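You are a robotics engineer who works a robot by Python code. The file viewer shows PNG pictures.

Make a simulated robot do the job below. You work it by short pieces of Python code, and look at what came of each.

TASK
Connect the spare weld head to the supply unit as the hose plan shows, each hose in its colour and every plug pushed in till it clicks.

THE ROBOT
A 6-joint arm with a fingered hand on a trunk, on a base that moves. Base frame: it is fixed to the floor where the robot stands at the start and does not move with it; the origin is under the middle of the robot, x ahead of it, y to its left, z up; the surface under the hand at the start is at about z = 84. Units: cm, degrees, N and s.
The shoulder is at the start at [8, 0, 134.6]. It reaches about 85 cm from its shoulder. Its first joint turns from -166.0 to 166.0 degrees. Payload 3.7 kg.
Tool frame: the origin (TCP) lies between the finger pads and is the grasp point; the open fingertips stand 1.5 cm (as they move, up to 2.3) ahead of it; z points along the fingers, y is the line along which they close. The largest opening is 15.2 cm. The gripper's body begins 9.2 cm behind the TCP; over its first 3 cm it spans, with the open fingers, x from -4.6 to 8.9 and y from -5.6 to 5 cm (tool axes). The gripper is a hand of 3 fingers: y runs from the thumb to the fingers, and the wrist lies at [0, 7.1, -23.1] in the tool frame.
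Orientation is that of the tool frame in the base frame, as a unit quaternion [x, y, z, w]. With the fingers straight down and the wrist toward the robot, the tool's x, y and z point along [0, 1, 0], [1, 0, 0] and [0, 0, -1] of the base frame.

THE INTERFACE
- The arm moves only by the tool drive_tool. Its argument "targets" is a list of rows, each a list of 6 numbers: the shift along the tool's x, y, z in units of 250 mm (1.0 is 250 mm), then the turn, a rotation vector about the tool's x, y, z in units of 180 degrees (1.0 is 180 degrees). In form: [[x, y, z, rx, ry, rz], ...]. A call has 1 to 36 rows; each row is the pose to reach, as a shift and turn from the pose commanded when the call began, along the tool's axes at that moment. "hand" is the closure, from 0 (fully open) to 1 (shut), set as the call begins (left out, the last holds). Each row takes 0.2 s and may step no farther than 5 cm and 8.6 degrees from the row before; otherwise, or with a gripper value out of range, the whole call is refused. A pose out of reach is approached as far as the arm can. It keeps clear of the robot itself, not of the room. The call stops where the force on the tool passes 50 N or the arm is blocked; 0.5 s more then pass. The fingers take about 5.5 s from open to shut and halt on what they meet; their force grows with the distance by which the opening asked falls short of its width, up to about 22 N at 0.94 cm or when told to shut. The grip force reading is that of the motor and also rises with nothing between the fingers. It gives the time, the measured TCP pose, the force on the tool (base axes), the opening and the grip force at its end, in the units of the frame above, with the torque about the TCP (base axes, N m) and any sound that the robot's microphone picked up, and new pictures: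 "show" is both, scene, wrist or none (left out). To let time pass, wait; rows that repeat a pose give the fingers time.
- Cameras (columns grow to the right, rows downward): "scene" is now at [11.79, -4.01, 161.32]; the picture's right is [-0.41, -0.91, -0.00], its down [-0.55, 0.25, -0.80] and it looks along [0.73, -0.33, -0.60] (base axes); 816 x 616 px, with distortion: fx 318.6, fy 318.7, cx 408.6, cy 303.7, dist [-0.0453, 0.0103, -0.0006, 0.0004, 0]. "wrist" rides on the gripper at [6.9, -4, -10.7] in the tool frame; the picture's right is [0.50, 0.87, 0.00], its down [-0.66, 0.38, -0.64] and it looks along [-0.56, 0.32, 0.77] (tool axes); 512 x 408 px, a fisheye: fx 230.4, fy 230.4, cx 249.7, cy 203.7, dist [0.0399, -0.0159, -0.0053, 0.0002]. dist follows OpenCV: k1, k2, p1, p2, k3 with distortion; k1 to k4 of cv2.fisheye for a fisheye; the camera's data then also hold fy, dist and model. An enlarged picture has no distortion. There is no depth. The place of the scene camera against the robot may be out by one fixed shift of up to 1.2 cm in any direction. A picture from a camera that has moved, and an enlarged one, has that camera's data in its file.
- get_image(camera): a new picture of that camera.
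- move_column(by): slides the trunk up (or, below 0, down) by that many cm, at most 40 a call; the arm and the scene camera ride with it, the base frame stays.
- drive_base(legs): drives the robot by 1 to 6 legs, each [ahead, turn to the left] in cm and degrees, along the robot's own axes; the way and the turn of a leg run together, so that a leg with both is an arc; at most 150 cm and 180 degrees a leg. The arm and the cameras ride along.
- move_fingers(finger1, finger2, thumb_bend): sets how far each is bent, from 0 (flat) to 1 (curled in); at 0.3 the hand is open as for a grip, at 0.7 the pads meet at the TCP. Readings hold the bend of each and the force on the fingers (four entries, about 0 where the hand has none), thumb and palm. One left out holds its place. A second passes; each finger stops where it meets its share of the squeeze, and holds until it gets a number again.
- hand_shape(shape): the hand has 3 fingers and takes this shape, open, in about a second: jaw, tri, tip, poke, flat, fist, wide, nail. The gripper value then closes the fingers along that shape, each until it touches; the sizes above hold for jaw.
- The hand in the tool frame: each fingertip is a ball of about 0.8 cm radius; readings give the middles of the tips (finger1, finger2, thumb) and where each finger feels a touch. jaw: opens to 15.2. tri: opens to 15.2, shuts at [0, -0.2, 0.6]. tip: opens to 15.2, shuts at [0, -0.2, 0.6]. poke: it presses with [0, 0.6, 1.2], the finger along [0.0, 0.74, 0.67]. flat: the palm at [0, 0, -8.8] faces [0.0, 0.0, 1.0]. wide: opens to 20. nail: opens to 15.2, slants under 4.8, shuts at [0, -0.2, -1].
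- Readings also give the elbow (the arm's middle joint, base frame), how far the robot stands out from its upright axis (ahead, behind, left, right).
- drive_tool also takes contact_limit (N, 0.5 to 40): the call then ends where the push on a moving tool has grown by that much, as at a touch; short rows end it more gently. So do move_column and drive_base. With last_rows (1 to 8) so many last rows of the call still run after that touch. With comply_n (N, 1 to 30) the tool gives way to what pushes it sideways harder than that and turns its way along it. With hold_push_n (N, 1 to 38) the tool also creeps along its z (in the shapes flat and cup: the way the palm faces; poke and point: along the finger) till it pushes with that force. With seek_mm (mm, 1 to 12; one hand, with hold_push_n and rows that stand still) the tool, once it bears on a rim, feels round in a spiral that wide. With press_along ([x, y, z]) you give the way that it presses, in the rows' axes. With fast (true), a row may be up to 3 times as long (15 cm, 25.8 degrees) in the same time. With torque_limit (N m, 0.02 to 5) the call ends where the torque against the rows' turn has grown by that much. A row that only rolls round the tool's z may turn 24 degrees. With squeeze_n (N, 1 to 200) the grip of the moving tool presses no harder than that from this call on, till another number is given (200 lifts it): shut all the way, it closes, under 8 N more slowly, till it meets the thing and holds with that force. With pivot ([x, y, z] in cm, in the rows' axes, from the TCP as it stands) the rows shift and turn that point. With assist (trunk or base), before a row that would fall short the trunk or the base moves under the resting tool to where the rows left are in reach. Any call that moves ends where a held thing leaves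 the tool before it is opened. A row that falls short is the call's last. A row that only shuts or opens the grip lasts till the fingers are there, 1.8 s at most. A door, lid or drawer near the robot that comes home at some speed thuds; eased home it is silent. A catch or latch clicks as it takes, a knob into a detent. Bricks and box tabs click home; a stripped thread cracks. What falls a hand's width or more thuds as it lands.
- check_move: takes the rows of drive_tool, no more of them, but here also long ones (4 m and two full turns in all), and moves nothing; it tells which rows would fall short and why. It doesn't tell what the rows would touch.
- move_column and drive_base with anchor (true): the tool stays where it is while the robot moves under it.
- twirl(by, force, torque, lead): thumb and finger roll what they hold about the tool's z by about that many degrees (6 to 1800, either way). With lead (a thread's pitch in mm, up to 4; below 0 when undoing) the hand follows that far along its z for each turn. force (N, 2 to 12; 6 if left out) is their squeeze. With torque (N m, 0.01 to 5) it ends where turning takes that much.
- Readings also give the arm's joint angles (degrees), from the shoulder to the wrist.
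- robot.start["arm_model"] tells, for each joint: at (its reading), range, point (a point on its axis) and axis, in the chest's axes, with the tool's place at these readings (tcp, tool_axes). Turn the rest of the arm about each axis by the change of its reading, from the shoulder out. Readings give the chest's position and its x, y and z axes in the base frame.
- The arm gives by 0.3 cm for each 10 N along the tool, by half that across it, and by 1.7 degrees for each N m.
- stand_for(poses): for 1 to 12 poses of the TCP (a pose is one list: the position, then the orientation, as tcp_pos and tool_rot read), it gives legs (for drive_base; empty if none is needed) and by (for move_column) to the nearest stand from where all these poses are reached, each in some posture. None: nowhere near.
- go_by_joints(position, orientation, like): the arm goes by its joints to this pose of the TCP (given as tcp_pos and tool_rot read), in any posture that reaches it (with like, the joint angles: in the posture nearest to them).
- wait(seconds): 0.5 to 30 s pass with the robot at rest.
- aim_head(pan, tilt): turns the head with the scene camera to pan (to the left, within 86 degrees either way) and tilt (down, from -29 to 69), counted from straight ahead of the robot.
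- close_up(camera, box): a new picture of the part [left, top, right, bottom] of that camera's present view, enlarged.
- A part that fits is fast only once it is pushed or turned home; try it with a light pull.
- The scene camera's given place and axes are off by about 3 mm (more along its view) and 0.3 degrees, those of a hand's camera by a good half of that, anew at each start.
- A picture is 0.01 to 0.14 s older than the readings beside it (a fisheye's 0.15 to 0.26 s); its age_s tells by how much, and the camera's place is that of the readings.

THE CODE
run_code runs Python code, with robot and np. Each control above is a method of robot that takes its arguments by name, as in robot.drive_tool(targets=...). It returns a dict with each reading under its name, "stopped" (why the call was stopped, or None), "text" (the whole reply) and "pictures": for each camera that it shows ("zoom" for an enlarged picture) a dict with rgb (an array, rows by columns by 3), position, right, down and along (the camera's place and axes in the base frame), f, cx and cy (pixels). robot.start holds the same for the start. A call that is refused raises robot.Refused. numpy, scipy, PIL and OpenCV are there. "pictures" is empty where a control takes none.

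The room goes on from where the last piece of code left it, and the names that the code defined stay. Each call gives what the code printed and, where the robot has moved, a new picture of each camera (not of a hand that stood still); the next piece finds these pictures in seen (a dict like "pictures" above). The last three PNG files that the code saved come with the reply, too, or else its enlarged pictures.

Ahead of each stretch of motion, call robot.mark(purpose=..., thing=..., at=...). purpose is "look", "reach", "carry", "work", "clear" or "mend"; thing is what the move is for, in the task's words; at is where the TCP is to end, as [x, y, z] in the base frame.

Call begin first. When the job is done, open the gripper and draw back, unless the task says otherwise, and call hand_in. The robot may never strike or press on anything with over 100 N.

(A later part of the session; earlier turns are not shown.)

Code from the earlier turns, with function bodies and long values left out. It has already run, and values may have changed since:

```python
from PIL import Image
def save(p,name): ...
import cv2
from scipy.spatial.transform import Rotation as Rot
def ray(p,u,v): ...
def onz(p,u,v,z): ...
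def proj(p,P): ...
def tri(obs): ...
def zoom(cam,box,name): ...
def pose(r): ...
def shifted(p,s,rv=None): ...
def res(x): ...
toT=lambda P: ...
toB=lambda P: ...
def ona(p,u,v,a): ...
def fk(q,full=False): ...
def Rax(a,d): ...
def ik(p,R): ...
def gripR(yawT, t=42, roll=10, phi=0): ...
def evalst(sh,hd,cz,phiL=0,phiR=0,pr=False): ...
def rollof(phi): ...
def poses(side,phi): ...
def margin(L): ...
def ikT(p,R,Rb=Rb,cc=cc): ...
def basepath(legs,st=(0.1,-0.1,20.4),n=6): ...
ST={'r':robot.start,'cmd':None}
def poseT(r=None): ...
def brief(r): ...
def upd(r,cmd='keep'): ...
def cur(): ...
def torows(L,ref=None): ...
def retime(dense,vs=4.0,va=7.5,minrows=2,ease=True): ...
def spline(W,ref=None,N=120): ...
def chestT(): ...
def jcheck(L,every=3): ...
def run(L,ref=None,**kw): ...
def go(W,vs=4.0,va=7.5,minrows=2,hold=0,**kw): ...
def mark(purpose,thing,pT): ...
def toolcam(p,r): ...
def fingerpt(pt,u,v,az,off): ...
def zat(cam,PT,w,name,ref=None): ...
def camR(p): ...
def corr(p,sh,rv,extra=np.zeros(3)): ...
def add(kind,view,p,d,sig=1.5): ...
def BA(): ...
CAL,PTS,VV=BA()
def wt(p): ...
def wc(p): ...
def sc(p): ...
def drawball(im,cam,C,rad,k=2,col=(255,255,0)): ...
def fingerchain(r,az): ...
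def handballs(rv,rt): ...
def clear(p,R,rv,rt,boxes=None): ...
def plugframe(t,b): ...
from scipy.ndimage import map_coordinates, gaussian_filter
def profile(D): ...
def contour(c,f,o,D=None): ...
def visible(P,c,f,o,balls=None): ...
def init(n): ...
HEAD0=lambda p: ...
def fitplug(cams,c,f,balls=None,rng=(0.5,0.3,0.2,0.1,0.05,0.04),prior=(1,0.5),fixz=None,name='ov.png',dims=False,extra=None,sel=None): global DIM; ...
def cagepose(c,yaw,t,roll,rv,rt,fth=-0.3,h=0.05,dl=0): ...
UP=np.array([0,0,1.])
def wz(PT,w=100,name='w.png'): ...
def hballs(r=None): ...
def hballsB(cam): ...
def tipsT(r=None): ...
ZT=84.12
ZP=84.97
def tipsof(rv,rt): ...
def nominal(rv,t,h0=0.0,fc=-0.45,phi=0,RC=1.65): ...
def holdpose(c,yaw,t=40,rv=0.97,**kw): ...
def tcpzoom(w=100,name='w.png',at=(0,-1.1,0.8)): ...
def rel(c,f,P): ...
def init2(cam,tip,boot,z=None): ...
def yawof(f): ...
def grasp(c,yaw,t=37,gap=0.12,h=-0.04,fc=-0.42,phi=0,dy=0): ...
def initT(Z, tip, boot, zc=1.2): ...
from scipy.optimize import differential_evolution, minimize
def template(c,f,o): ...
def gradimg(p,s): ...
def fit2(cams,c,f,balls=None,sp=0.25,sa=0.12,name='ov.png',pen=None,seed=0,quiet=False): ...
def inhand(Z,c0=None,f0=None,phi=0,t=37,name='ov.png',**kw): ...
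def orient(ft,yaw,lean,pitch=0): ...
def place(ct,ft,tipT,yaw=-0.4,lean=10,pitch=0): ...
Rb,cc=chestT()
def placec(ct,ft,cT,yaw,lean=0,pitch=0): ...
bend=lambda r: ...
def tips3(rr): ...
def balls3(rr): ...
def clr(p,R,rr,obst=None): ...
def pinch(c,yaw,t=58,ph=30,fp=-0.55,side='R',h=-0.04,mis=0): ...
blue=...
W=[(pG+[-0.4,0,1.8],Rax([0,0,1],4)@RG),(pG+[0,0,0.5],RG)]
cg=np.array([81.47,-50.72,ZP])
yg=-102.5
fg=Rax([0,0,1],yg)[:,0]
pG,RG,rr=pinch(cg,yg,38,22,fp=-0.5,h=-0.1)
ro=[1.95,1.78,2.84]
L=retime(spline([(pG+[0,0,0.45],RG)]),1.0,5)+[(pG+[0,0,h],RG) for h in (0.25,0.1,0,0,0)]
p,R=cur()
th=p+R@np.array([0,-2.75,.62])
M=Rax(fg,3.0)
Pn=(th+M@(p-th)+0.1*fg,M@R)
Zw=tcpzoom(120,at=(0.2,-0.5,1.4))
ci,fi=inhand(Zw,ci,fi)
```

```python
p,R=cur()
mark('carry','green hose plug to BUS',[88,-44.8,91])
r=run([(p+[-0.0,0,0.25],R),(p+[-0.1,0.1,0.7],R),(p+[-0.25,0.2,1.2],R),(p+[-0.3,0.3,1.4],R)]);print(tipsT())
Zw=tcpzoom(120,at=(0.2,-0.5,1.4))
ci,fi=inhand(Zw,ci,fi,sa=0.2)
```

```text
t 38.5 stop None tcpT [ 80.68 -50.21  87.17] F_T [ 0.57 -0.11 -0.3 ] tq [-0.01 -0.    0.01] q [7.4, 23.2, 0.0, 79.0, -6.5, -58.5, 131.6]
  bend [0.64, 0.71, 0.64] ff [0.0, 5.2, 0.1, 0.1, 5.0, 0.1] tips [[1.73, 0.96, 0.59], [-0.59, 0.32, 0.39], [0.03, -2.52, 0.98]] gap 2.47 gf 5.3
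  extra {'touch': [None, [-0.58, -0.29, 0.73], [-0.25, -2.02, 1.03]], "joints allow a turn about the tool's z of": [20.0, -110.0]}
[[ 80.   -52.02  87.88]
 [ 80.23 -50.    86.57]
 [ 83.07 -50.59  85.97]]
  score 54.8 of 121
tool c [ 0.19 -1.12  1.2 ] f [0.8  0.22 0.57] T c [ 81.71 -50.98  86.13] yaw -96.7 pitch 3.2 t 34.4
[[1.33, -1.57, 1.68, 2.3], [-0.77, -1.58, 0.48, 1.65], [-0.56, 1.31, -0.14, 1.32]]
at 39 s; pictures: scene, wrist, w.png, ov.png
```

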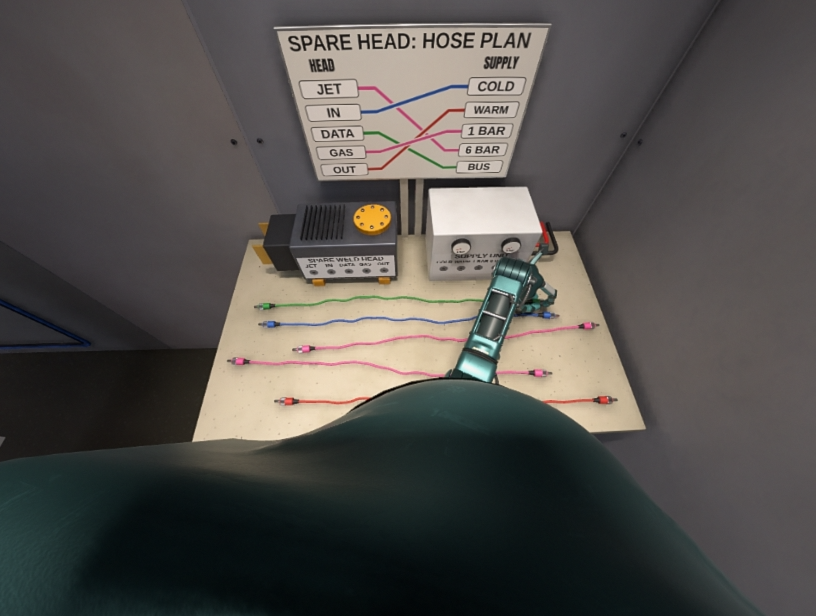

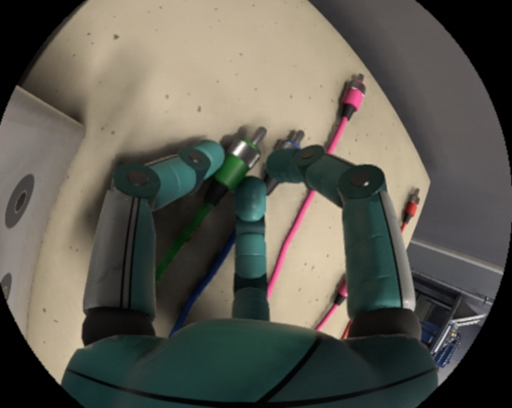

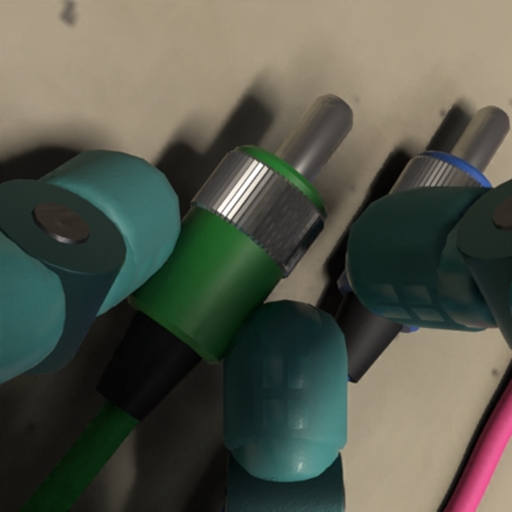

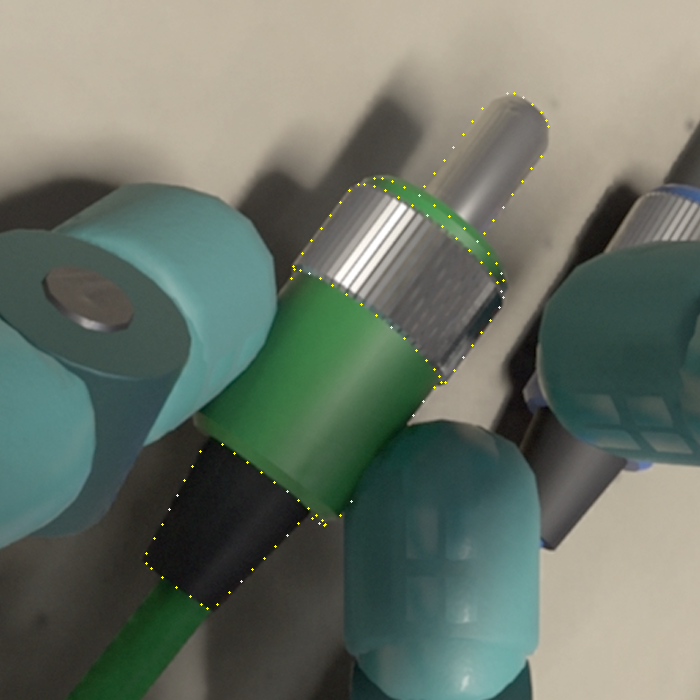

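```python
def leanof(R,ft):
    l=np.cross(UP,R@ft);l/=np.linalg.norm(l);u=np.cross(R@ft,l);return np.degrees(np.arctan2(-R[:,2]@l,-R[:,2]@u))
p,R=cur();print(leanof(R,fi))
W=[placec(ci,fi,[81.3,-49.5,87.2],-78,0,2),placec(ci,fi,[81.8,-46.8,88.8],-45,3,0)]
L=retime(spline(W),1.0,6)
rr_=[1.95,0.8,2.5];print([clr(p,R,rr_)[1] for p,R in L])
assert min(clr(p,R,rr_)[1] for p,R in L)>0.6
r=run(L+[L[-1]])
Zw=tcpzoom(120,at=(0.2,-0.8,1.4))
ci,fi=inhand(Zw,ci,fi,sa=0.2)
```

```text
1.2508988701413601
[2.0, 2.44, 2.85, 2.68, 2.58, 2.63, 2.78, 2.97, 3.15, 3.24, 3.28]
t 41.1 stop None tcpT [ 80.61 -47.04  89.92] F_T [-0.14 -0.48 -1.3 ] tq [ 0.01  0.01 -0.02] q [20.2, 19.8, 0.0, 92.5, 34.1, -88.5, 73.1]
  bend [0.64, 0.63, 0.65] ff [0.0, 10.5, 0.0, 0.0, 10.3, 0.1] tips [[1.73, 0.96, 0.59], [-1.6, 0.84, 0.98], [0.03, -1.19, 0.28]] gap 1.24 gf 11.0
  extra {'touch': [None, [-1.28, 0.53, 0.76], [-0.29, -0.8, 0.37]], "joints allow a turn about the tool's z of": [80.0, -60.0]}
  score 28.6 of 95
tool c [-0.36 -0.14  1.07] f [0.76 0.3  0.58] T c [ 80.81 -47.26  88.82] yaw -50.4 pitch -0.6 t 35.4
[[1.64, -0.27, 1.75, 1.77], [-0.69, -1.36, -0.4, 1.42], [-0.48, 1.11, 0.65, 1.29]]
at 41 s; pictures: scene, wrist, w.png, ov.png
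```

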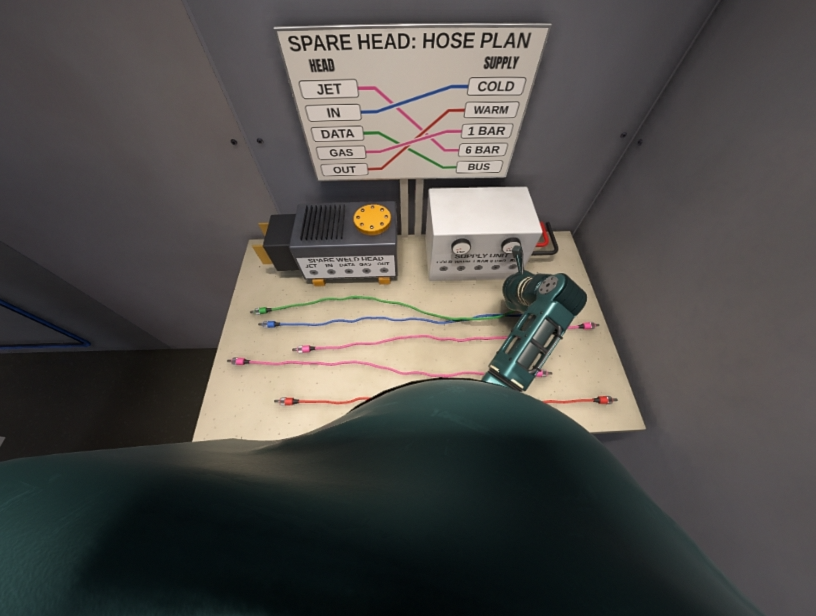

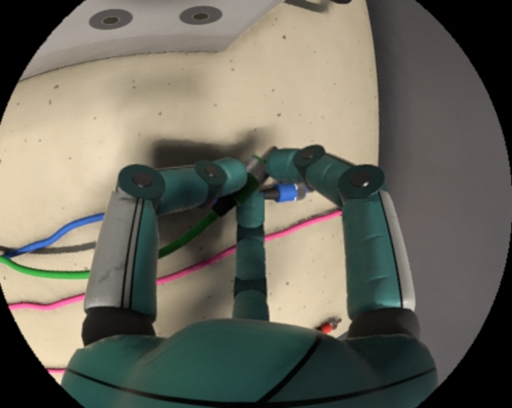

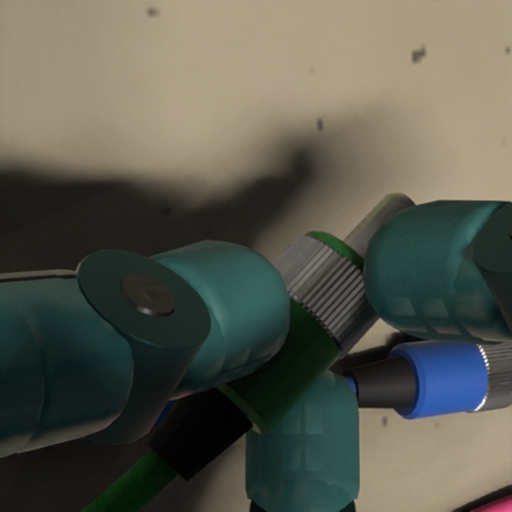

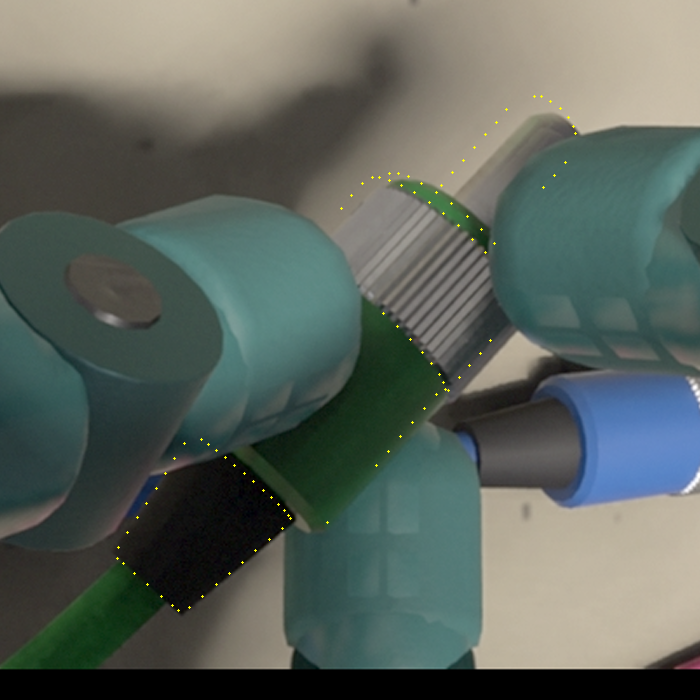

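```python
def best_inhand(Z,starts,**kw):
    out=[]
    for k,(c0,f0) in enumerate(starts):
        c,f=fit2([wt(Z)],c0,f0,balls=hballs(),name=None,seed=k,quiet=True,**kw);out.append((ST['score'],c,f))
    print([(round(s,1),c.round(2).tolist(),f.round(2).tolist()) for s,c,f in out]);s,c,f=max(out,key=lambda o:o[0])
    return inhand(Z,c,f,sp=0.08,sa=0.04)
ci,fi=best_inhand(Zw,[initT(Zw,(402,203),(169,461)),(ci+[0,0.1,0.1],np.array([.68,.36,.64])),(ci,np.array([.62,.36,.7]))],sp=0.2,sa=0.08)
rr_=[1.95,1.8,1.3]
W=[placec(ci,fi,[83.3,-45.5,89.8],-20,0,0),place(ci,fi,PTS['BUS']+[-1.6,0,0],lean=0)]
L=retime(spline(W),1.0,6);print([clr(p,R,rr_)[1] for p,R in L]);jcheck(L)
for ln in(0,8,15):
    p,R=place(ci,fi,PTS['BUS']+[1.5,0,0],lean=ln);print(clr(p,R,rr_),ikT(*place(ci,fi,PTS['BUS']+[-1.6,0,0],lean=ln),Rb,cc))
```

```text
[(np.float64(39.9), [-0.34, -0.07, 1.0], [0.71, 0.35, 0.61]), (np.float64(39.8), [-0.34, -0.07, 1.0], [0.71, 0.35, 0.61]), (np.float64(40.3), [-0.34, -0.07, 1.02], [0.71, 0.35, 0.61])]
  score 41.0 of 95
tool c [-0.34 -0.07  1.02] f [0.71 0.35 0.61] T c [ 80.77 -47.3   88.89] yaw -53.7 pitch -2.9 t 37.5
[[1.58, -0.12, 1.74, 1.75], [-0.6, -1.34, -0.5, 1.43], [-0.57, 1.14, 0.56, 1.27]]
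[3.43, 3.76, 4.21, 4.68, 5.14, 4.75, 3.99, 3.2, 2.38, 1.82, 1.54]
0 [ 80.73 -46.99  89.98] [ 20.  20.   0.  92.  35. -90.  71.] 47.2
3 [ 81.71 -46.02  90.46] [ 22.  22.   0.  89.  39. -98.  56.] 48.1
6 [ 83.2  -45.22  90.85] [  23.   28.    0.   81.   41. -106.   39.] 50.6
9 [ 85.08 -44.74  91.07] [  23.   36.    0.   67.   40. -111.   23.] 54.3
10 [ 85.35 -44.69  91.09] [  23.   37.    0.   65.   39. -112.   21.] 54.8
['supply', -1.17, 9, 5.01] (array([  23.02,   36.92,    0.  ,   64.72,   39.3 , -111.68,   20.68]), np.float64(54.84225399959249))
['supply', -1.18, 9, 5.1] (array([  20.37,   33.04,    0.  ,   73.37,   33.09, -110.58,   21.29]), np.float64(52.74745649701482))
['supply', -1.18, 9, 4.95] (array([  17.81,   29.99,    0.  ,   79.38,   27.11, -108.94,   21.21]), np.float64(51.118857799727046))
at 41 s; pictures: ov.png
```

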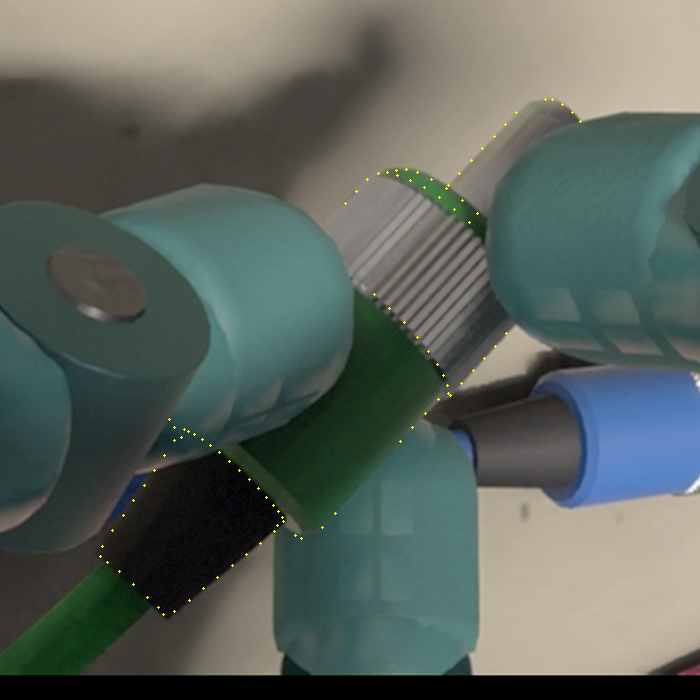

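```python
r=upd(robot.move_fingers(finger1=bend(1.45)))
Zw=tcpzoom(120,at=(0,-0.2,1.2))
ci,fi=best_inhand(Zw,[(ci,fi),(ci,np.array([.62,.33,.71])),(ci,np.array([.55,.3,.78]))],sp=0.2,sa=0.08)
```

```text
t 43.3 stop None tcpT [ 80.61 -47.03  89.9 ] F_T [-0.21 -0.29  0.2 ] tq [-0.03  0.01  0.01] q [20.2, 19.8, 0.0, 92.4, 34.1, -88.4, 73.3]
  bend [0.66, 0.73, 0.64] ff [0.0, 0.0, 0.1, 0.1, 0.0, 0.0] tips [[1.39, 0.76, 0.6], [-0.2, 0.09, 0.34], [0.04, -2.29, 0.8]] gap 1.91 gf 0.1
  extra {'mean force': [-0.01, 0.08, 0.18]}
[(np.float64(6.7), [-0.09, -0.04, 0.88], [0.67, 0.52, 0.53]), (np.float64(8.5), [-0.27, 0.21, 0.96], [0.59, 0.26, 0.76]), (np.float64(10.2), [-0.57, -0.16, 0.72], [0.56, 0.09, 0.83])]
  score 13.2 of 99
tool c [-0.6  -0.24  0.74] f [0.57 0.06 0.82] T c [ 80.55 -46.93  88.92] yaw -40.2 pitch -21.4 t 55.2
[[1.08, -0.53, 1.89, 1.96], [-0.08, -0.2, 0.62, 0.65], [0.31, 2.13, 0.01, 2.13]]
at 43 s; pictures: scene, wrist, w.png, ov.png
```

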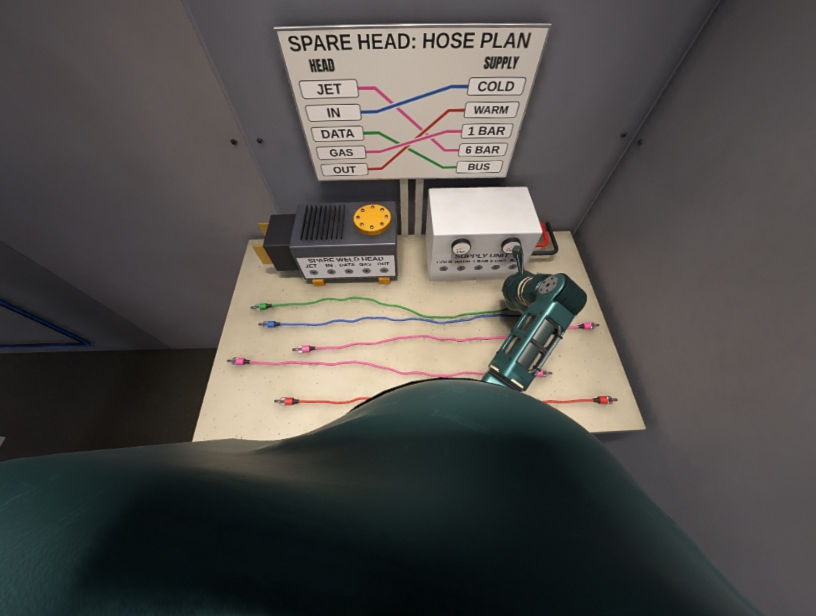

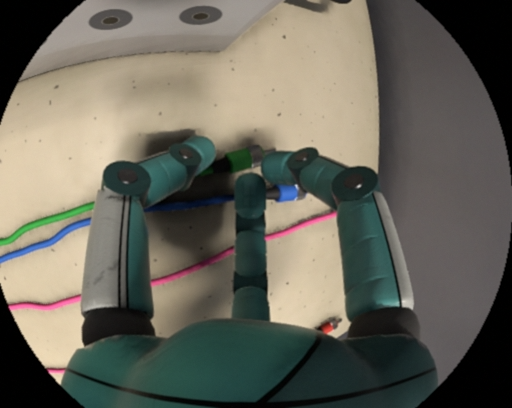

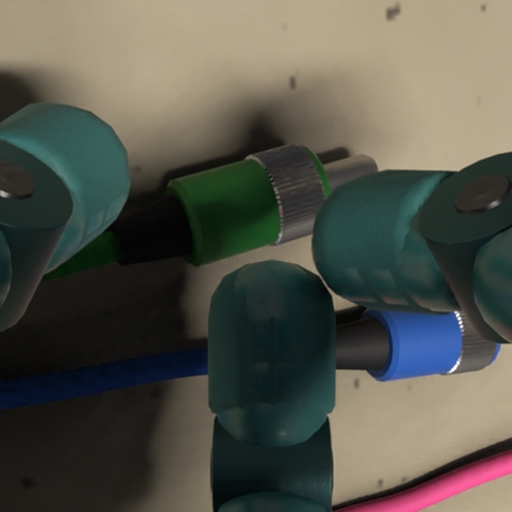

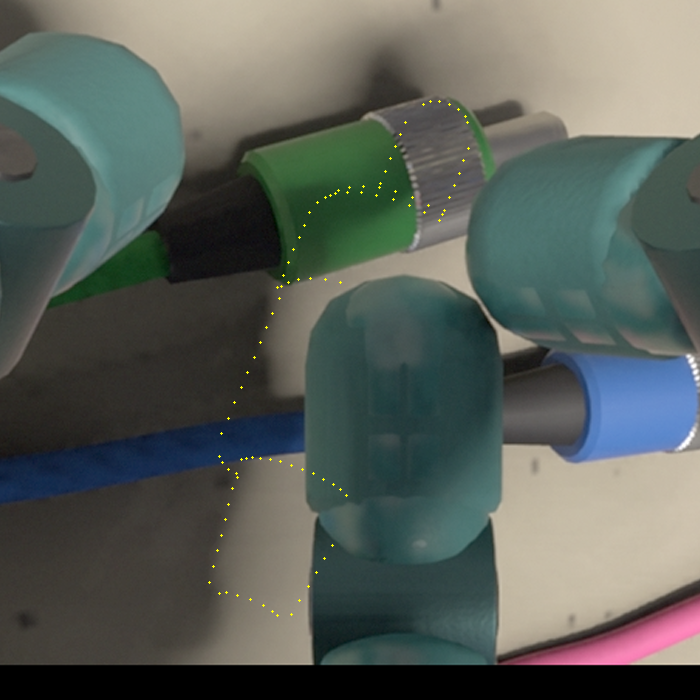

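```python
c,f=fit2([wc(Zw)],*init2(wc(Zw),(373,170),(117,248)),balls=hballsB(Zw),name='ov.png');cg=toT(c);yg=yawof(toT(f));print(cg,yg)
Zx=zoom('wrist',[140,110,340,310],'x.png')
Ww=seen['wrist']
for uv in [(307,191),(266,195),(215,201),(150,208),(90,222),(50,245),(5,258)]: print('blue',toT(onz(wc(Ww),*uv,ZT+(0.85 if uv[0]>250 else .4))))
for uv in [(90,208),(45,221),(5,242)]: print('green',toT(onz(wc(Ww),*uv,ZT+.3)))
Zy=zoom('wrist',[85,0,235,60],'y.png')
print(proj(wc(Zy),toB(np.array([PTS['6BAR'],PTS['BUS']]))))
```

```text
len 5.710798722263202
  score 37.0 of 72
[ 81.63 -48.87  85.11] -82.01009511222627
blue [ 77.86 -55.28  84.97]
blue [ 78.3  -50.75  84.97]
blue [ 78.53 -46.32  84.52]
blue [ 79.03 -41.17  84.52]
blue [ 78.94 -36.38  84.52]
blue [ 77.85 -32.38  84.52]
blue [ 77.59 -27.12  84.52]
green [ 79.95 -36.65  84.42]
green [ 79.75 -32.61  84.42]
green [ 78.89 -27.79  84.42]
[[309.3  242.03]
 [461.16 274.59]]
at 43 s; pictures: ov.png, x.png, y.png
```

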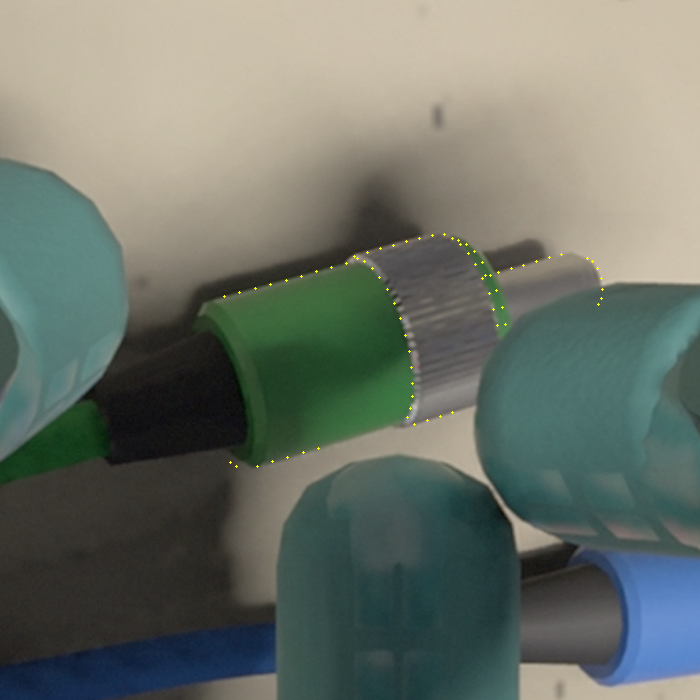

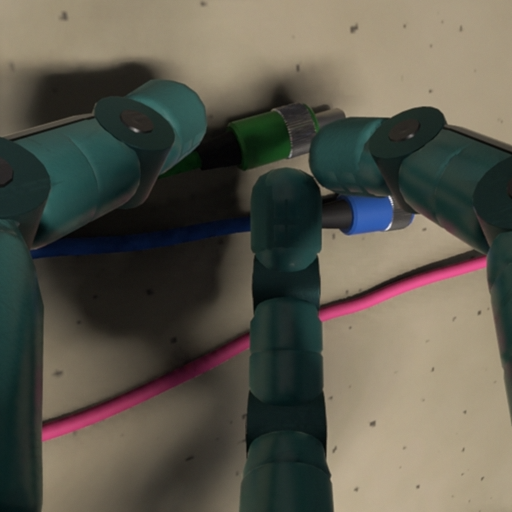

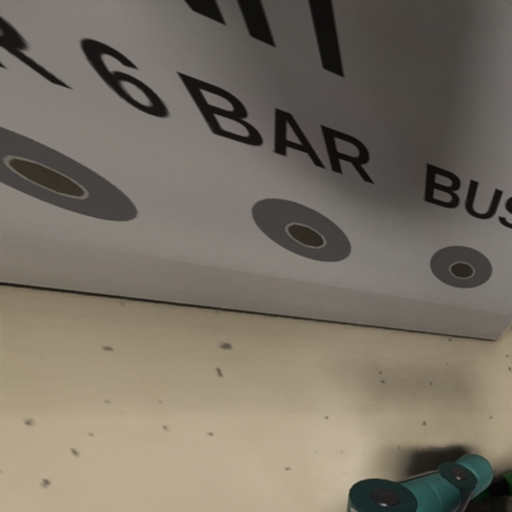

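```python
add('w','w9',Zy,{'6BAR':(306,235),'BUS':(462,270.3),'1BAR':(48,178)},1.5)
cg=np.array([81.6,-48.9,ZP]);yg=-82;fg=Rax([0,0,1],yg)[:,0]
pG,RG,rr=pinch(cg,yg,55,25,fp=-0.62,h=0.0);ro=[1.45,2.0,2.55];print(rr,clr(pG,RG,ro))
def attip(k,P,R,rr): return np.array(P,float)-R@tips3(rr)[k],R
Rh=gripR(-60,t=36,roll=11,phi=25)
W=[attip(2,[79.85,-46.6,87],Rh,ro),attip(2,[79.8,-46.6,85.3],Rh,ro),attip(2,[79.2,-46.6,85.22],Rh,ro),attip(2,[77.2,-46.6,85.22],Rh,ro),attip(2,[78.6,-46.8,87.6],gripR(-66,t=42,roll=6,phi=25),ro),(pG+[-0.5,0,2.3],RG),(pG+[0,0,1.5],RG)]
L=retime(spline(W,N=300),1.0,6)
for p,R in L: print((tips3(ro)@R.T+p)[1:].round(1).tolist(),clr(p,R,ro))
jcheck(L,5)
```

```text
[1.8, np.float64(1.610175577232065), np.float64(2.185727908604912)] ['gauge2', 0.45, 47, -0.17]
[[78.6, -47.7, 88.7], [81.9, -45.5, 88.8]] ['gauge2', 3.14, 47, 3.75]
[[77.9, -48.0, 88.7], [81.2, -45.9, 88.5]] ['gauge2', 2.91, 47, 3.57]
[[77.0, -48.3, 88.5], [80.4, -46.3, 88.0]] ['gauge2', 2.69, 47, 3.01]
[[76.5, -48.5, 87.8], [79.9, -46.6, 87.1]] ['gauge2', 2.64, 47, 2.15]
[[76.4, -48.5, 86.9], [79.8, -46.6, 86.2]] ['gauge2', 2.67, 47, 1.2]
[[76.3, -48.5, 86.0], [79.7, -46.6, 85.3]] ['gauge2', 2.77, 47, 0.3]
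[[75.4, -48.5, 85.9], [78.8, -46.6, 85.2]] ['gauge2', 3.72, 47, 0.25]
[[74.4, -48.5, 85.9], [77.8, -46.6, 85.2]] ['gauge2', 4.67, 47, 0.25]
[[73.9, -48.5, 86.2], [77.3, -46.6, 85.5]] ['gauge2', 5.29, 47, 0.57]
[[74.2, -48.4, 87.0], [77.7, -46.7, 86.5]] ['gauge2', 5.23, 47, 1.51]
[[74.7, -48.4, 87.8], [78.3, -46.7, 87.4]] ['gauge2', 5.09, 47, 2.41]
[[75.5, -48.3, 87.9], [79.2, -46.9, 87.6]] ['gauge2', 4.53, 47, 2.66]
[[76.3, -48.3, 87.8], [80.1, -47.2, 87.6]] ['gauge2', 3.77, 47, 2.65]
[[77.2, -48.4, 87.6], [81.0, -47.6, 87.5]] ['gauge2', 2.84, 47, 2.58]
[[78.1, -48.4, 87.4], [82.0, -47.8, 87.4]] ['gauge2', 1.81, 47, 2.41]
[[79.0, -48.4, 87.1], [83.0, -47.9, 87.1]] ['gauge2', 0.85, 47, 2.13]
[[79.4, -48.4, 86.6], [83.3, -47.9, 86.6]] ['gauge2', 0.5, 47, 1.61]
[[79.5, -48.4, 86.3], [83.5, -47.9, 86.3]] ['gauge2', 0.35, 47, 1.33]
0 [ 80.29 -47.28  89.9 ] [ 19.  20.   0.  93.  31. -89.  75.] 46.9
5 [ 78.2  -48.07  86.82] [ 14.  18.   0.  90.  17. -84.  79.] 48.0
10 [ 76.51 -48.04  88.82] [ 15.  13.   0.  99.  17. -82.  82.] 44.7
15 [ 80.69 -48.35  88.38] [  4.  13.   0.  88.  -6. -54. 106.] 48.4
17 [ 81.19 -48.35  87.58] [  3.  14.   0.  86.  -7. -52. 107.] 49.3
at 43 s; pictures: none, as the robot has not moved
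```

```python
pG,RG,rr=pinch(cg,yg,54,23,fp=-0.62,h=0.0);ro=[1.45,1.85,2.65];print(rr,clr(pG,RG,ro))
W1_=[attip(2,[79.85,-46.6,87],Rh,ro),attip(2,[79.8,-46.6,85.25],Rh,ro)]
W2_=[attip(2,[77.2,-46.6,85.25],Rh,ro),attip(2,[78.6,-46.8,87.6],gripR(-66,t=42,roll=6,phi=25),ro),(pG+[-0.6,0,2.3],RG),(pG+[0,0,1.4],RG)]
L=retime(spline(W1_),1.4,6)+retime(spline(W2_,ref=W1_[-1],N=300),0.9,6)
print([clr(p,R,ro)[1] for p,R in L])
assert min(clr(p,R,ro)[1] for p,R in L)>0.5
mark('mend','green hose plug; blue hose aside',pG)
r=upd(robot.move_fingers(finger1=bend(ro[0]),finger2=bend(ro[1]),thumb_bend=bend(ro[2])))
r=run(L+[L[-1]],squeeze_n=8)
Zw=tcpzoom(130,at=(0,-0.6,1.6))
p,R=poseT()
ci,fi=inhand(Zw,R.T@(cg-p),R.T@fg)
```

```text
[1.8, np.float64(1.488685599544133), np.float64(2.2933232166209865)] ['gauge2', 0.62, 47, -0.16]
[3.15, 2.93, 2.72, 2.73, 2.75, 2.76, 3.1, 3.78, 4.64, 5.35, 5.31, 5.22, 4.89, 4.27, 3.56, 2.69, 1.81, 1.04, 0.75, 0.61]
t 44.2 stop None tcpT [ 80.61 -47.03  89.9 ] F_T [-0.39  0.18  0.1 ] tq [ 0.04 -0.02 -0.02] q [20.2, 19.8, 0.0, 92.4, 34.1, -88.4, 73.3]
  bend [0.66, 0.64, 0.6] ff [0.0, 0.1, 0.1, 0.0, 0.0, 0.0] tips [[1.39, 0.76, 0.6], [-1.71, 1.06, 0.58], [-0.01, -2.71, 0.53]] gap 2.25 gf 0.1
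  extra {'mean force': [0.29, -0.06, 0.07]}
t 48.5 stop None tcpT [ 81.08 -48.35  87.51] F_T [-0.62 -0.34  0.  ] tq [ 0.01 -0.01  0.02] q [3.9, 13.7, 0.0, 86.2, -5.8, -51.0, 108.0]
  bend [0.66, 0.64, 0.6] ff [0.1, 0.2, 0.0, 0.0, 0.0, 0.0] tips [[1.39, 0.76, 0.6], [-1.71, 1.06, 0.58], [-0.01, -2.71, 0.53]] gap 2.25 gf 0.2
  extra {"joints allow a turn about the tool's z of": [40.0, -310.0]}
  score 57.8 of 121
tool c [-1.41 -1.1   2.4 ] f [0.53 0.23 0.82] T c [ 81.66 -49.2   84.7 ] yaw -82.3 pitch -1.0 t 54.9
[[0.44, -0.61, 3.74, 3.79], [-1.14, -2.11, 1.51, 2.6], [-1.17, 2.02, 1.62, 2.59]]
at 49 s; pictures: scene, wrist, w.png, ov.png
```

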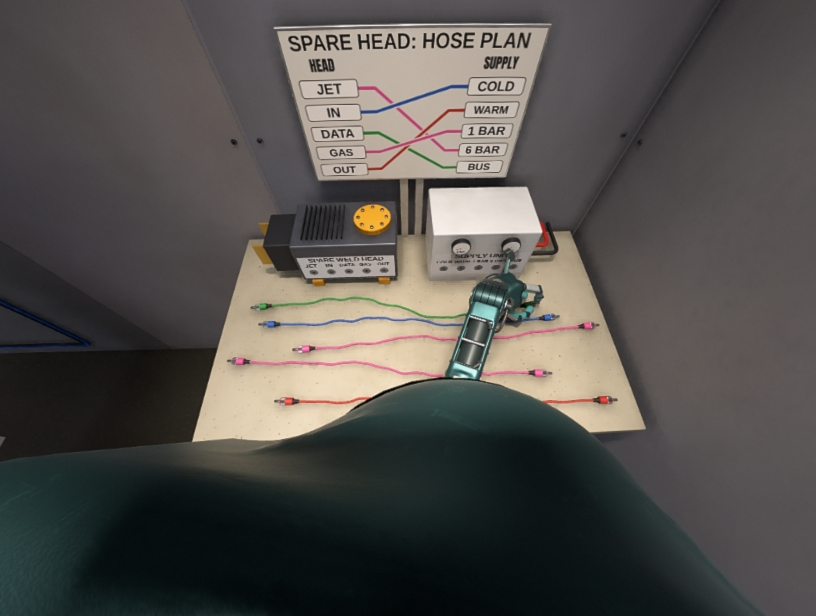

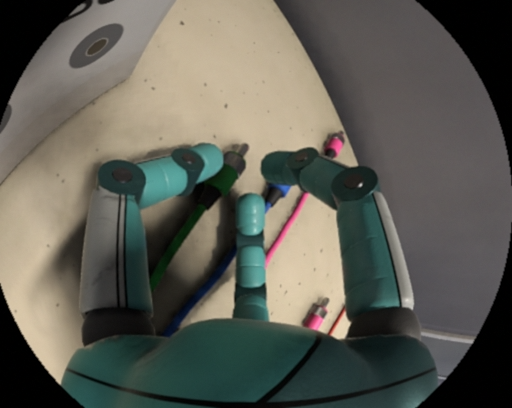

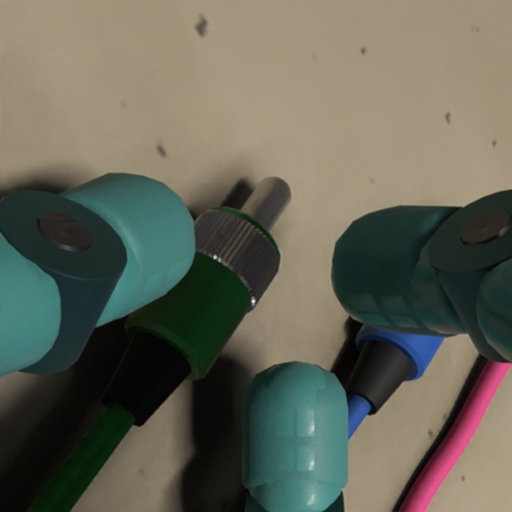

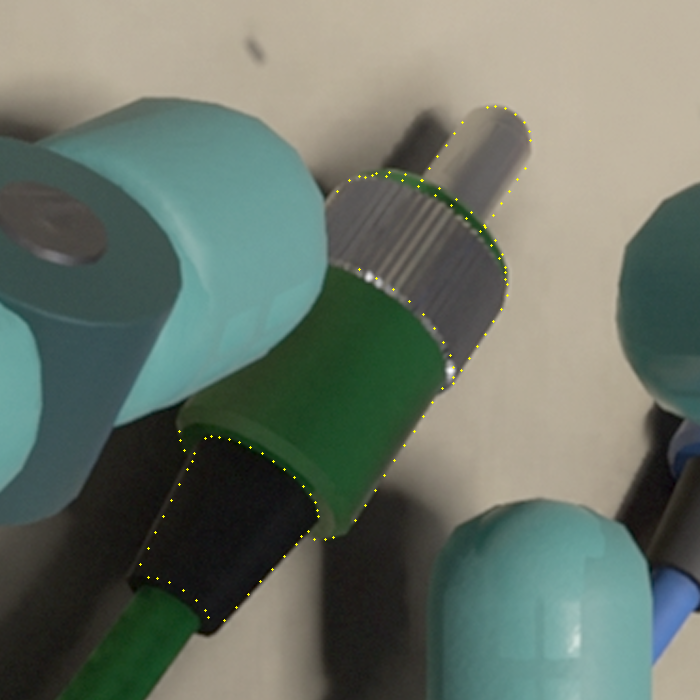

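```python
Ww=seen['wrist']
for uv in [(270,203),(232,254),(205,290),(175,325)]: print('blue',toT(onz(wc(Ww),*uv,ZT+.5)))
pG=pG+0.12*fg
r=run([(pG+[0,0,h],RG) for h in (1.0,0.55,0.25,0.1,0.05,0.05,0.05)]);print(tipsT())
Zw=tcpzoom(120,at=(0,-0.6,1.4))
p,R=poseT()
ci,fi=inhand(Zw,R.T@(cg-p),R.T@fg)
```

```text
blue [ 77.25 -50.86  84.62]
blue [ 77.24 -45.71  84.62]
blue [ 77.22 -42.58  84.62]
blue [ 77.39 -39.5   84.62]
t 50.0 stop None tcpT [ 81.09 -48.38  86.29] F_T [-0.3   0.53  2.7 ] tq [0.05 0.09 0.  ] q [4.1, 13.8, 0.0, 83.5, -5.7, -48.5, 108.0]
  bend [0.66, 0.65, 0.6] ff [0.0, 0.0, 0.1, 0.1, 0.0, 0.0] tips [[1.39, 0.76, 0.6], [-1.6, 0.93, 0.63], [-0.01, -2.71, 0.53]] gap 2.25 gf 0.1
  extra {'mean force': [-0.52, -0.08, 2.44], "joints allow a turn about the tool's z of": [30.0, -200.0]}
[[ 81.14 -49.8   87.21]
 [ 79.6  -48.45  85.02]
 [ 83.52 -47.82  85.11]]
  score 68.8 of 138
tool c [-0.39 -0.68  1.28] f [0.51 0.24 0.83] T c [ 81.65 -48.97  85.03] yaw -82.8 pitch -1.9 t 55.7
[[0.69, -0.61, 2.2, 2.29], [-0.77, -1.97, -0.03, 1.97], [-0.91, 2.0, 0.05, 2.0]]
at 50 s; pictures: scene, wrist, w.png, ov.png
```

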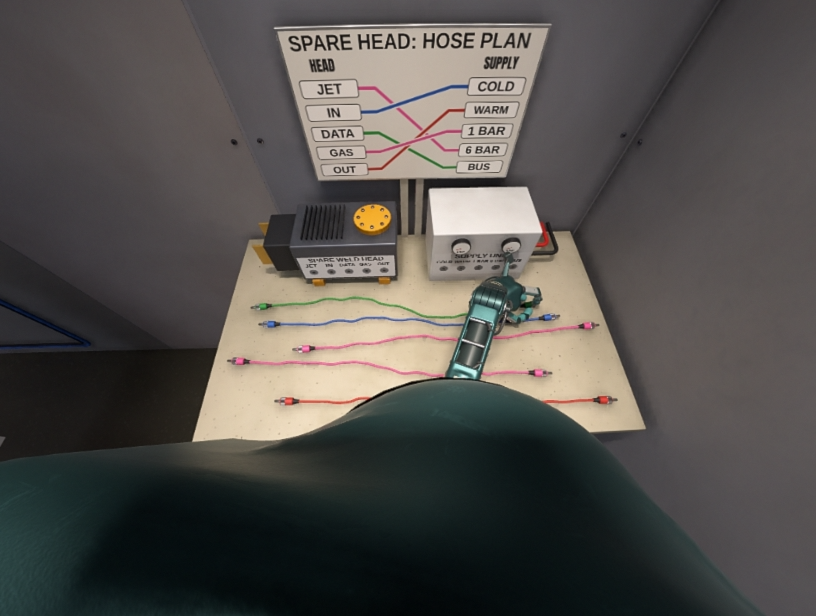

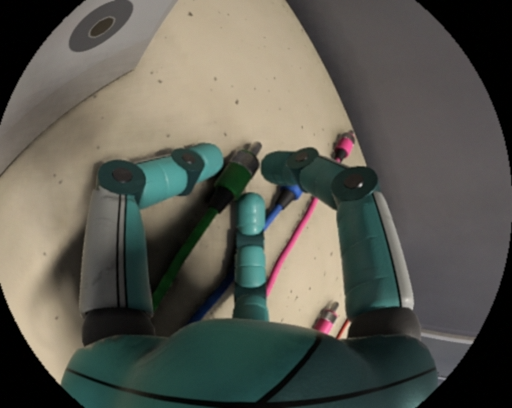

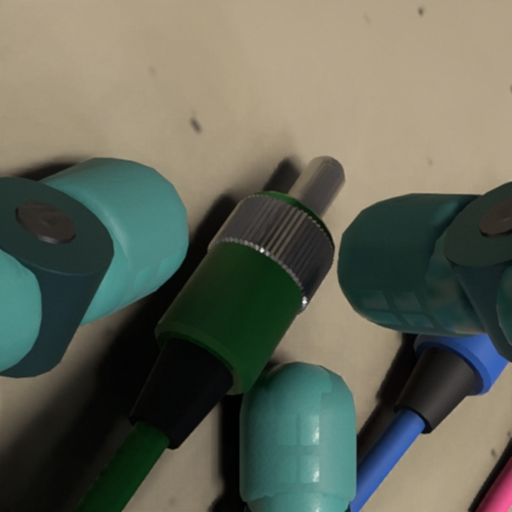

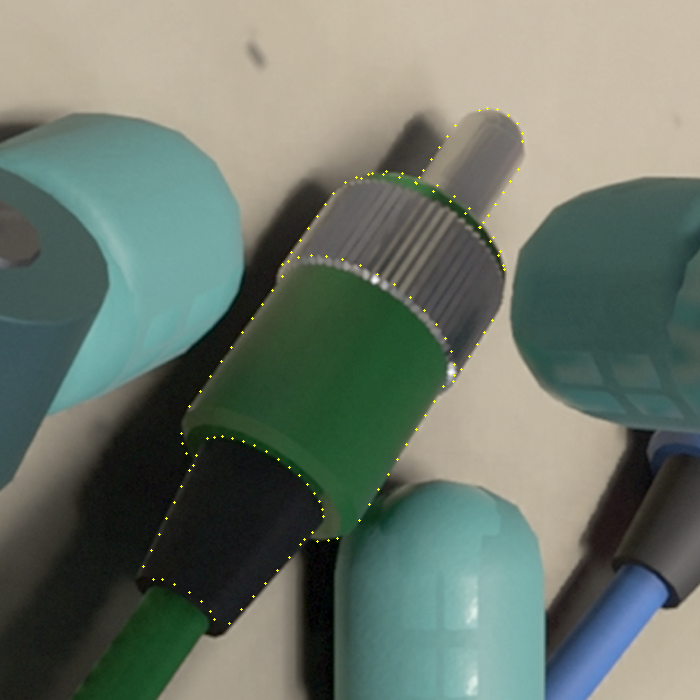

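```python
r=upd(robot.move_fingers(finger2=bend(1.45),thumb_bend=bend(2.3)));print(tipsT())
r=run([(pG+[0,0,h],RG) for h in (-0.14,-0.14,-0.14)]);print(tipsT())
r=upd(robot.move_fingers(finger2=bend(1.1),thumb_bend=bend(1.95)));print(tipsT())
Zw=tcpzoom(120,at=(0,-0.6,1.4))
ci,fi=inhand(Zw,ci,fi)
```

```text
t 50.9 stop None tcpT [ 80.89 -48.5   86.18] F_T [ 0.02  0.22 -0.6 ] tq [0.03 0.01 0.01] q [4.1, 13.7, 0.0, 83.3, -5.8, -48.1, 108.1]
  bend [0.66, 0.66, 0.62] ff [0.1, 0.1, 0.0, 0.0, 0.1, 0.0] tips [[1.39, 0.76, 0.6], [-1.5, 0.83, 0.57], [0.0, -2.37, 0.53]] gap 1.91 gf 0.1
  extra {'mean force': [-0.32, 0.13, 0.84]}
[[ 80.94 -49.92  87.1 ]
 [ 79.53 -48.53  84.99]
 [ 83.03 -48.07  85.12]]
t 51.8 stop None tcpT [ 81.05 -48.45  85.97] F_T [-0.51  0.24  2.1 ] tq [ 0.02 -0.    0.04] q [4.1, 13.7, 0.0, 83.1, -5.8, -47.9, 108.2]
  bend [0.66, 0.66, 0.62] ff [0.0, 0.0, 0.0, 0.0, 1.4, 0.0] tips [[1.39, 0.76, 0.6], [-1.28, 0.81, 0.66], [0.0, -2.37, 0.53]] gap 1.88 gf 0.8
  extra {'mean force': [-0.12, -0.11, 1.72], 'touch': [None, None, [-0.52, -2.46, 1.58]], "joints allow a turn about the tool's z of": [30.0, -170.0]}
[[ 81.1  -49.87  86.89]
 [ 79.82 -48.65  84.88]
 [ 83.19 -48.02  84.91]]
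t 53.1 stop None tcpT [ 80.94 -48.27  86.11] F_T [ 0.29 -0.21  1.3 ] tq [-0.01 -0.   -0.02] q [4.1, 13.7, 0.0, 83.0, -5.8, -47.9, 108.2]
  bend [0.66, 0.67, 0.63] ff [0.0, 3.3, 0.0, 0.0, 3.5, 0.0] tips [[1.39, 0.76, 0.6], [-1.04, 0.74, 0.8], [-0.04, -2.03, 0.65]] gap 1.67 gf 3.5
  extra {'mean force': [0.28, 0.33, 1.53], 'touch': [None, [-0.91, 0.04, 0.72], [-0.29, -1.5, 0.69]]}
[[ 80.99 -49.7   87.03]
 [ 79.9  -48.67  85.1 ]
 [ 82.78 -48.05  85.06]]
  score 48.0 of 109
tool c [-0.11 -0.58  1.29] f [0.52 0.2  0.83] T c [ 81.55 -49.04  85.09] yaw -80.9 pitch -2.1 t 55.9
[[0.49, -0.66, 1.96, 2.07], [-0.62, -1.57, -0.01, 1.57], [-0.79, 1.37, -0.06, 1.37]]
at 53 s; pictures: scene, wrist, w.png, ov.png
```

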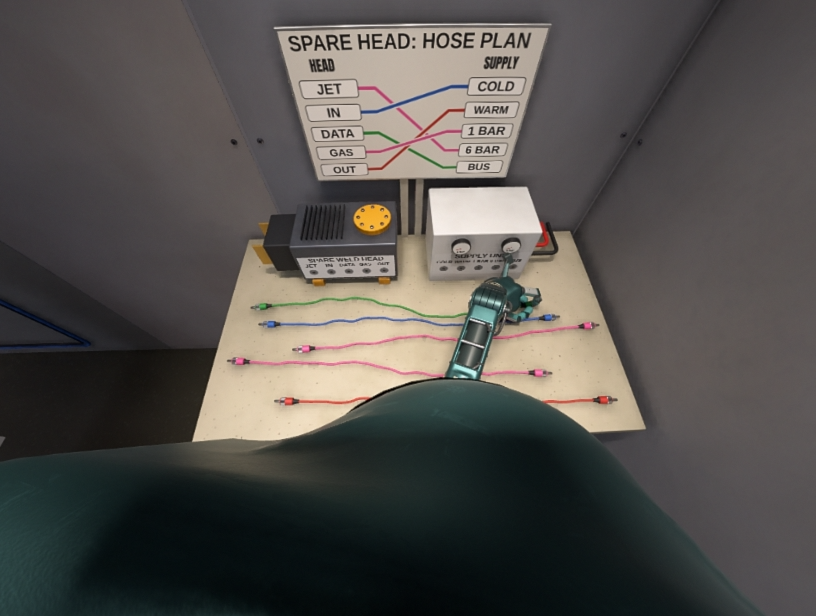

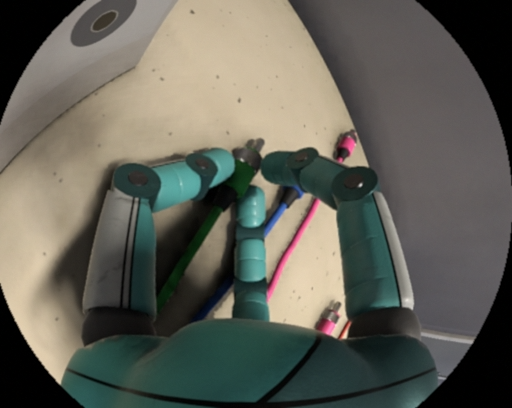

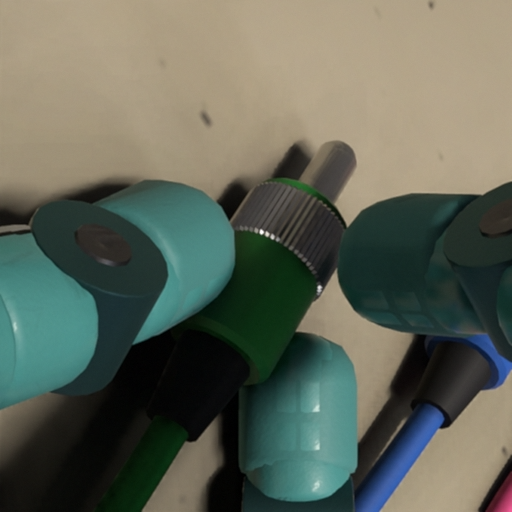

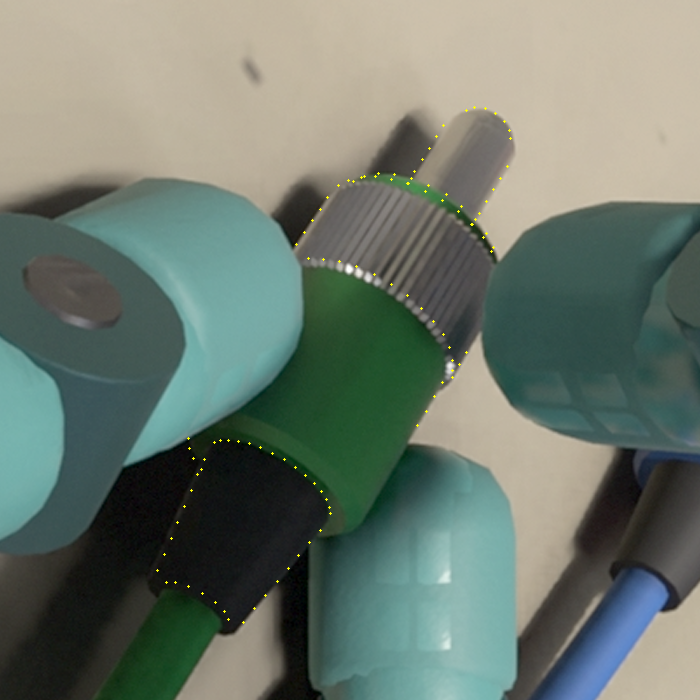

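```python
Zy2=zoom('wrist',[55,0,150,60],'y.png');print(proj(wc(Zy2),toB(PTS['BUS'])))
def findhole(Z,cam,name,dbg=None,rad=1.15,a=None):
    # rectify the front face round the socket and fit the rings' middle; returns pixel and point on the face
    P0=PTS[name].copy();n=200;g=np.linspace(-2,2,n);Bv,Zv=np.meshgrid(-g,-g)
    P=np.stack([np.full(n*n,P0[0]),P0[1]+Bv.ravel(),P0[2]+Zv.ravel()],1);uv=proj(cam,toB(P)).astype(np.float32)
    im=cv2.remap(np.asarray(Z['rgb']),uv[:,0].reshape(n,n),uv[:,1].reshape(n,n),cv2.INTER_CUBIC)
    G=np.log(im.astype(float).mean(2)+10);gx=gaussian_filter(G,1.5,order=(0,1));gy=gaussian_filter(G,1.5,order=(1,0))
    th=np.linspace(0,2*np.pi,90,endpoint=False)
    def sc_(x):
        u=x[0]+x[2]*np.cos(th);v=x[1]+x[2]*np.sin(th);d=map_coordinates(gx,[v,u],order=1)*np.cos(th)+map_coordinates(gy,[v,u],order=1)*np.sin(th)
        d=np.maximum(d,0);return -(d/(d+.08)).mean()
    st=min(([u,v,r_] for u in range(70,131,3) for v in range(70,131,3) for r_ in (54,57)),key=sc_);s=minimize(sc_,st,method='Nelder-Mead',options=dict(xatol=.02,fatol=1e-5));x=s.x
    X=P0+[0,-(x[0]-99.5)*4/199,-(x[1]-99.5)*4/199]
    if dbg:
        im=cv2.resize(im,None,fx=2,fy=2);cv2.circle(im,(int(x[0]*2+1),int(x[1]*2+1)),int(x[2]*2),(255,255,0),1);Image.fromarray(im).save(dbg)
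    print('  hole',name,X,'offset',X-P0,'r',round(x[2]*4/199,2),'score',round(-s.fun,2))
    return proj(cam,toB(X))[0],X
uv,X=findhole(Zy2,wc(Zy2),'BUS');add('w','w10',Zy2,{'BUS':uv},1.5)
CAL0=dict(CAL);CAL,PTS,VV=BA()
rr_=[1.55,1.3,2.05]
W=[placec(ci,fi,[81.4,-48.6,86.3],-76,0,0),placec(ci,fi,[82.2,-46.6,88.8],-42,0,0),placec(ci,fi,[84,-45.2,90],-12,0,0),place(ci,fi,PTS['BUS']+[-1.2,0,0],lean=0)]
L=retime(spline(W),1.2,6);print([clr(p,R,rr_)[1] for p,R in L]);jcheck(L)
print(clr(*place(ci,fi,PTS['BUS']+[1.5,0,0],lean=0),rr_))
assert min(clr(p,R,rr_)[1] for p,R in L)>0.5
mark('carry','green hose plug to BUS',W[-1][0])
r=run(L+[L[-1]])
Zw=tcpzoom(130,at=(0.6,-0.3,2.2))
ci,fi=inhand(Zw,ci,fi)
```

```text
[[357.35 293.67]]
  hole BUS [ 90.29 -45.    90.04] offset [ 0.   -0.2  -0.03] r 1.12 score 0.64
13.405486009567653 241
[ -0.12  -0.01  -0.48  -0.24   0.31   0.03  -0.18  -0.03  -0.08  -0.08   0.3   -0.05   0.     0.13  -0.09  84.14  90.33  -1.52  90.42   4.59  -0.24  90.28
 -35.51  90.33   4.6   -0.37]
[0.15 0.2  0.35 0.27 0.32 0.25 0.17 0.11 0.08 0.06 0.07 0.13 0.07 0.08 0.09 0.14 0.1  0.08 0.14 0.01 0.21 0.06 0.08 0.12 0.01 0.16]
[0.99, 1.84, 2.78, 3.68, 4.56, 5.43, 6.29, 6.91, 6.85, 6.67, 6.22, 5.71, 5.09, 4.14, 3.35, 2.95]
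0 [ 80.94 -48.31  86.33] [  4.  13.   0.  84.  -5. -47. 107.] 49.7
3 [ 80.78 -47.21  88.44] [ 10.   7.   0.  95.  15. -52.  81.] 46.3
6 [ 81.08 -46.56  89.51] [ 18.   7.   0.  98.  34. -66.  55.] 45.4
9 [ 81.71 -45.98  90.36] [ 25.  12.   0.  94.  46. -82.  36.] 46.7
12 [ 83.06 -45.5   90.99] [ 29.  20.   0.  82.  52. -96.  21.] 50.2
15 [ 85.13 -45.18  91.31] [  29.   29.    0.   69.   52. -102.   10.] 53.8
['supply', 0.25, 14, 5.15]
t 56.5 stop None tcpT [ 85.19 -45.04  91.36] F_T [ 1.66  0.41 -0.1 ] tq [ 0.05 -0.01 -0.01] q [29.1, 28.7, 0.0, 68.8, 52.5, -101.8, 9.8]
  bend [0.66, 0.67, 0.65] ff [0.1, 4.0, 0.0, 0.0, 4.3, 0.1] tips [[1.39, 0.76, 0.6], [-1.19, 0.68, 0.6], [-0.02, -1.9, 0.71]] gap 1.55 gf 4.3
  extra {'touch': [None, [-0.85, 0.13, 0.66], [-0.31, -1.3, 0.68]], "joints allow a turn about the tool's z of": [150.0, -180.0]}
  score 41.6 of 109
tool c [-0.16 -0.5   1.05] f [0.52 0.34 0.79] T c [ 85.89 -44.63  90.51] yaw -7.4 pitch 4.0 t 51.8
[[0.87, -0.52, 1.77, 1.85], [-0.49, -1.54, -0.17, 1.55], [-0.67, 1.29, -0.08, 1.29]]
at 57 s; pictures: scene, wrist, y.png, w.png, ov.png
```

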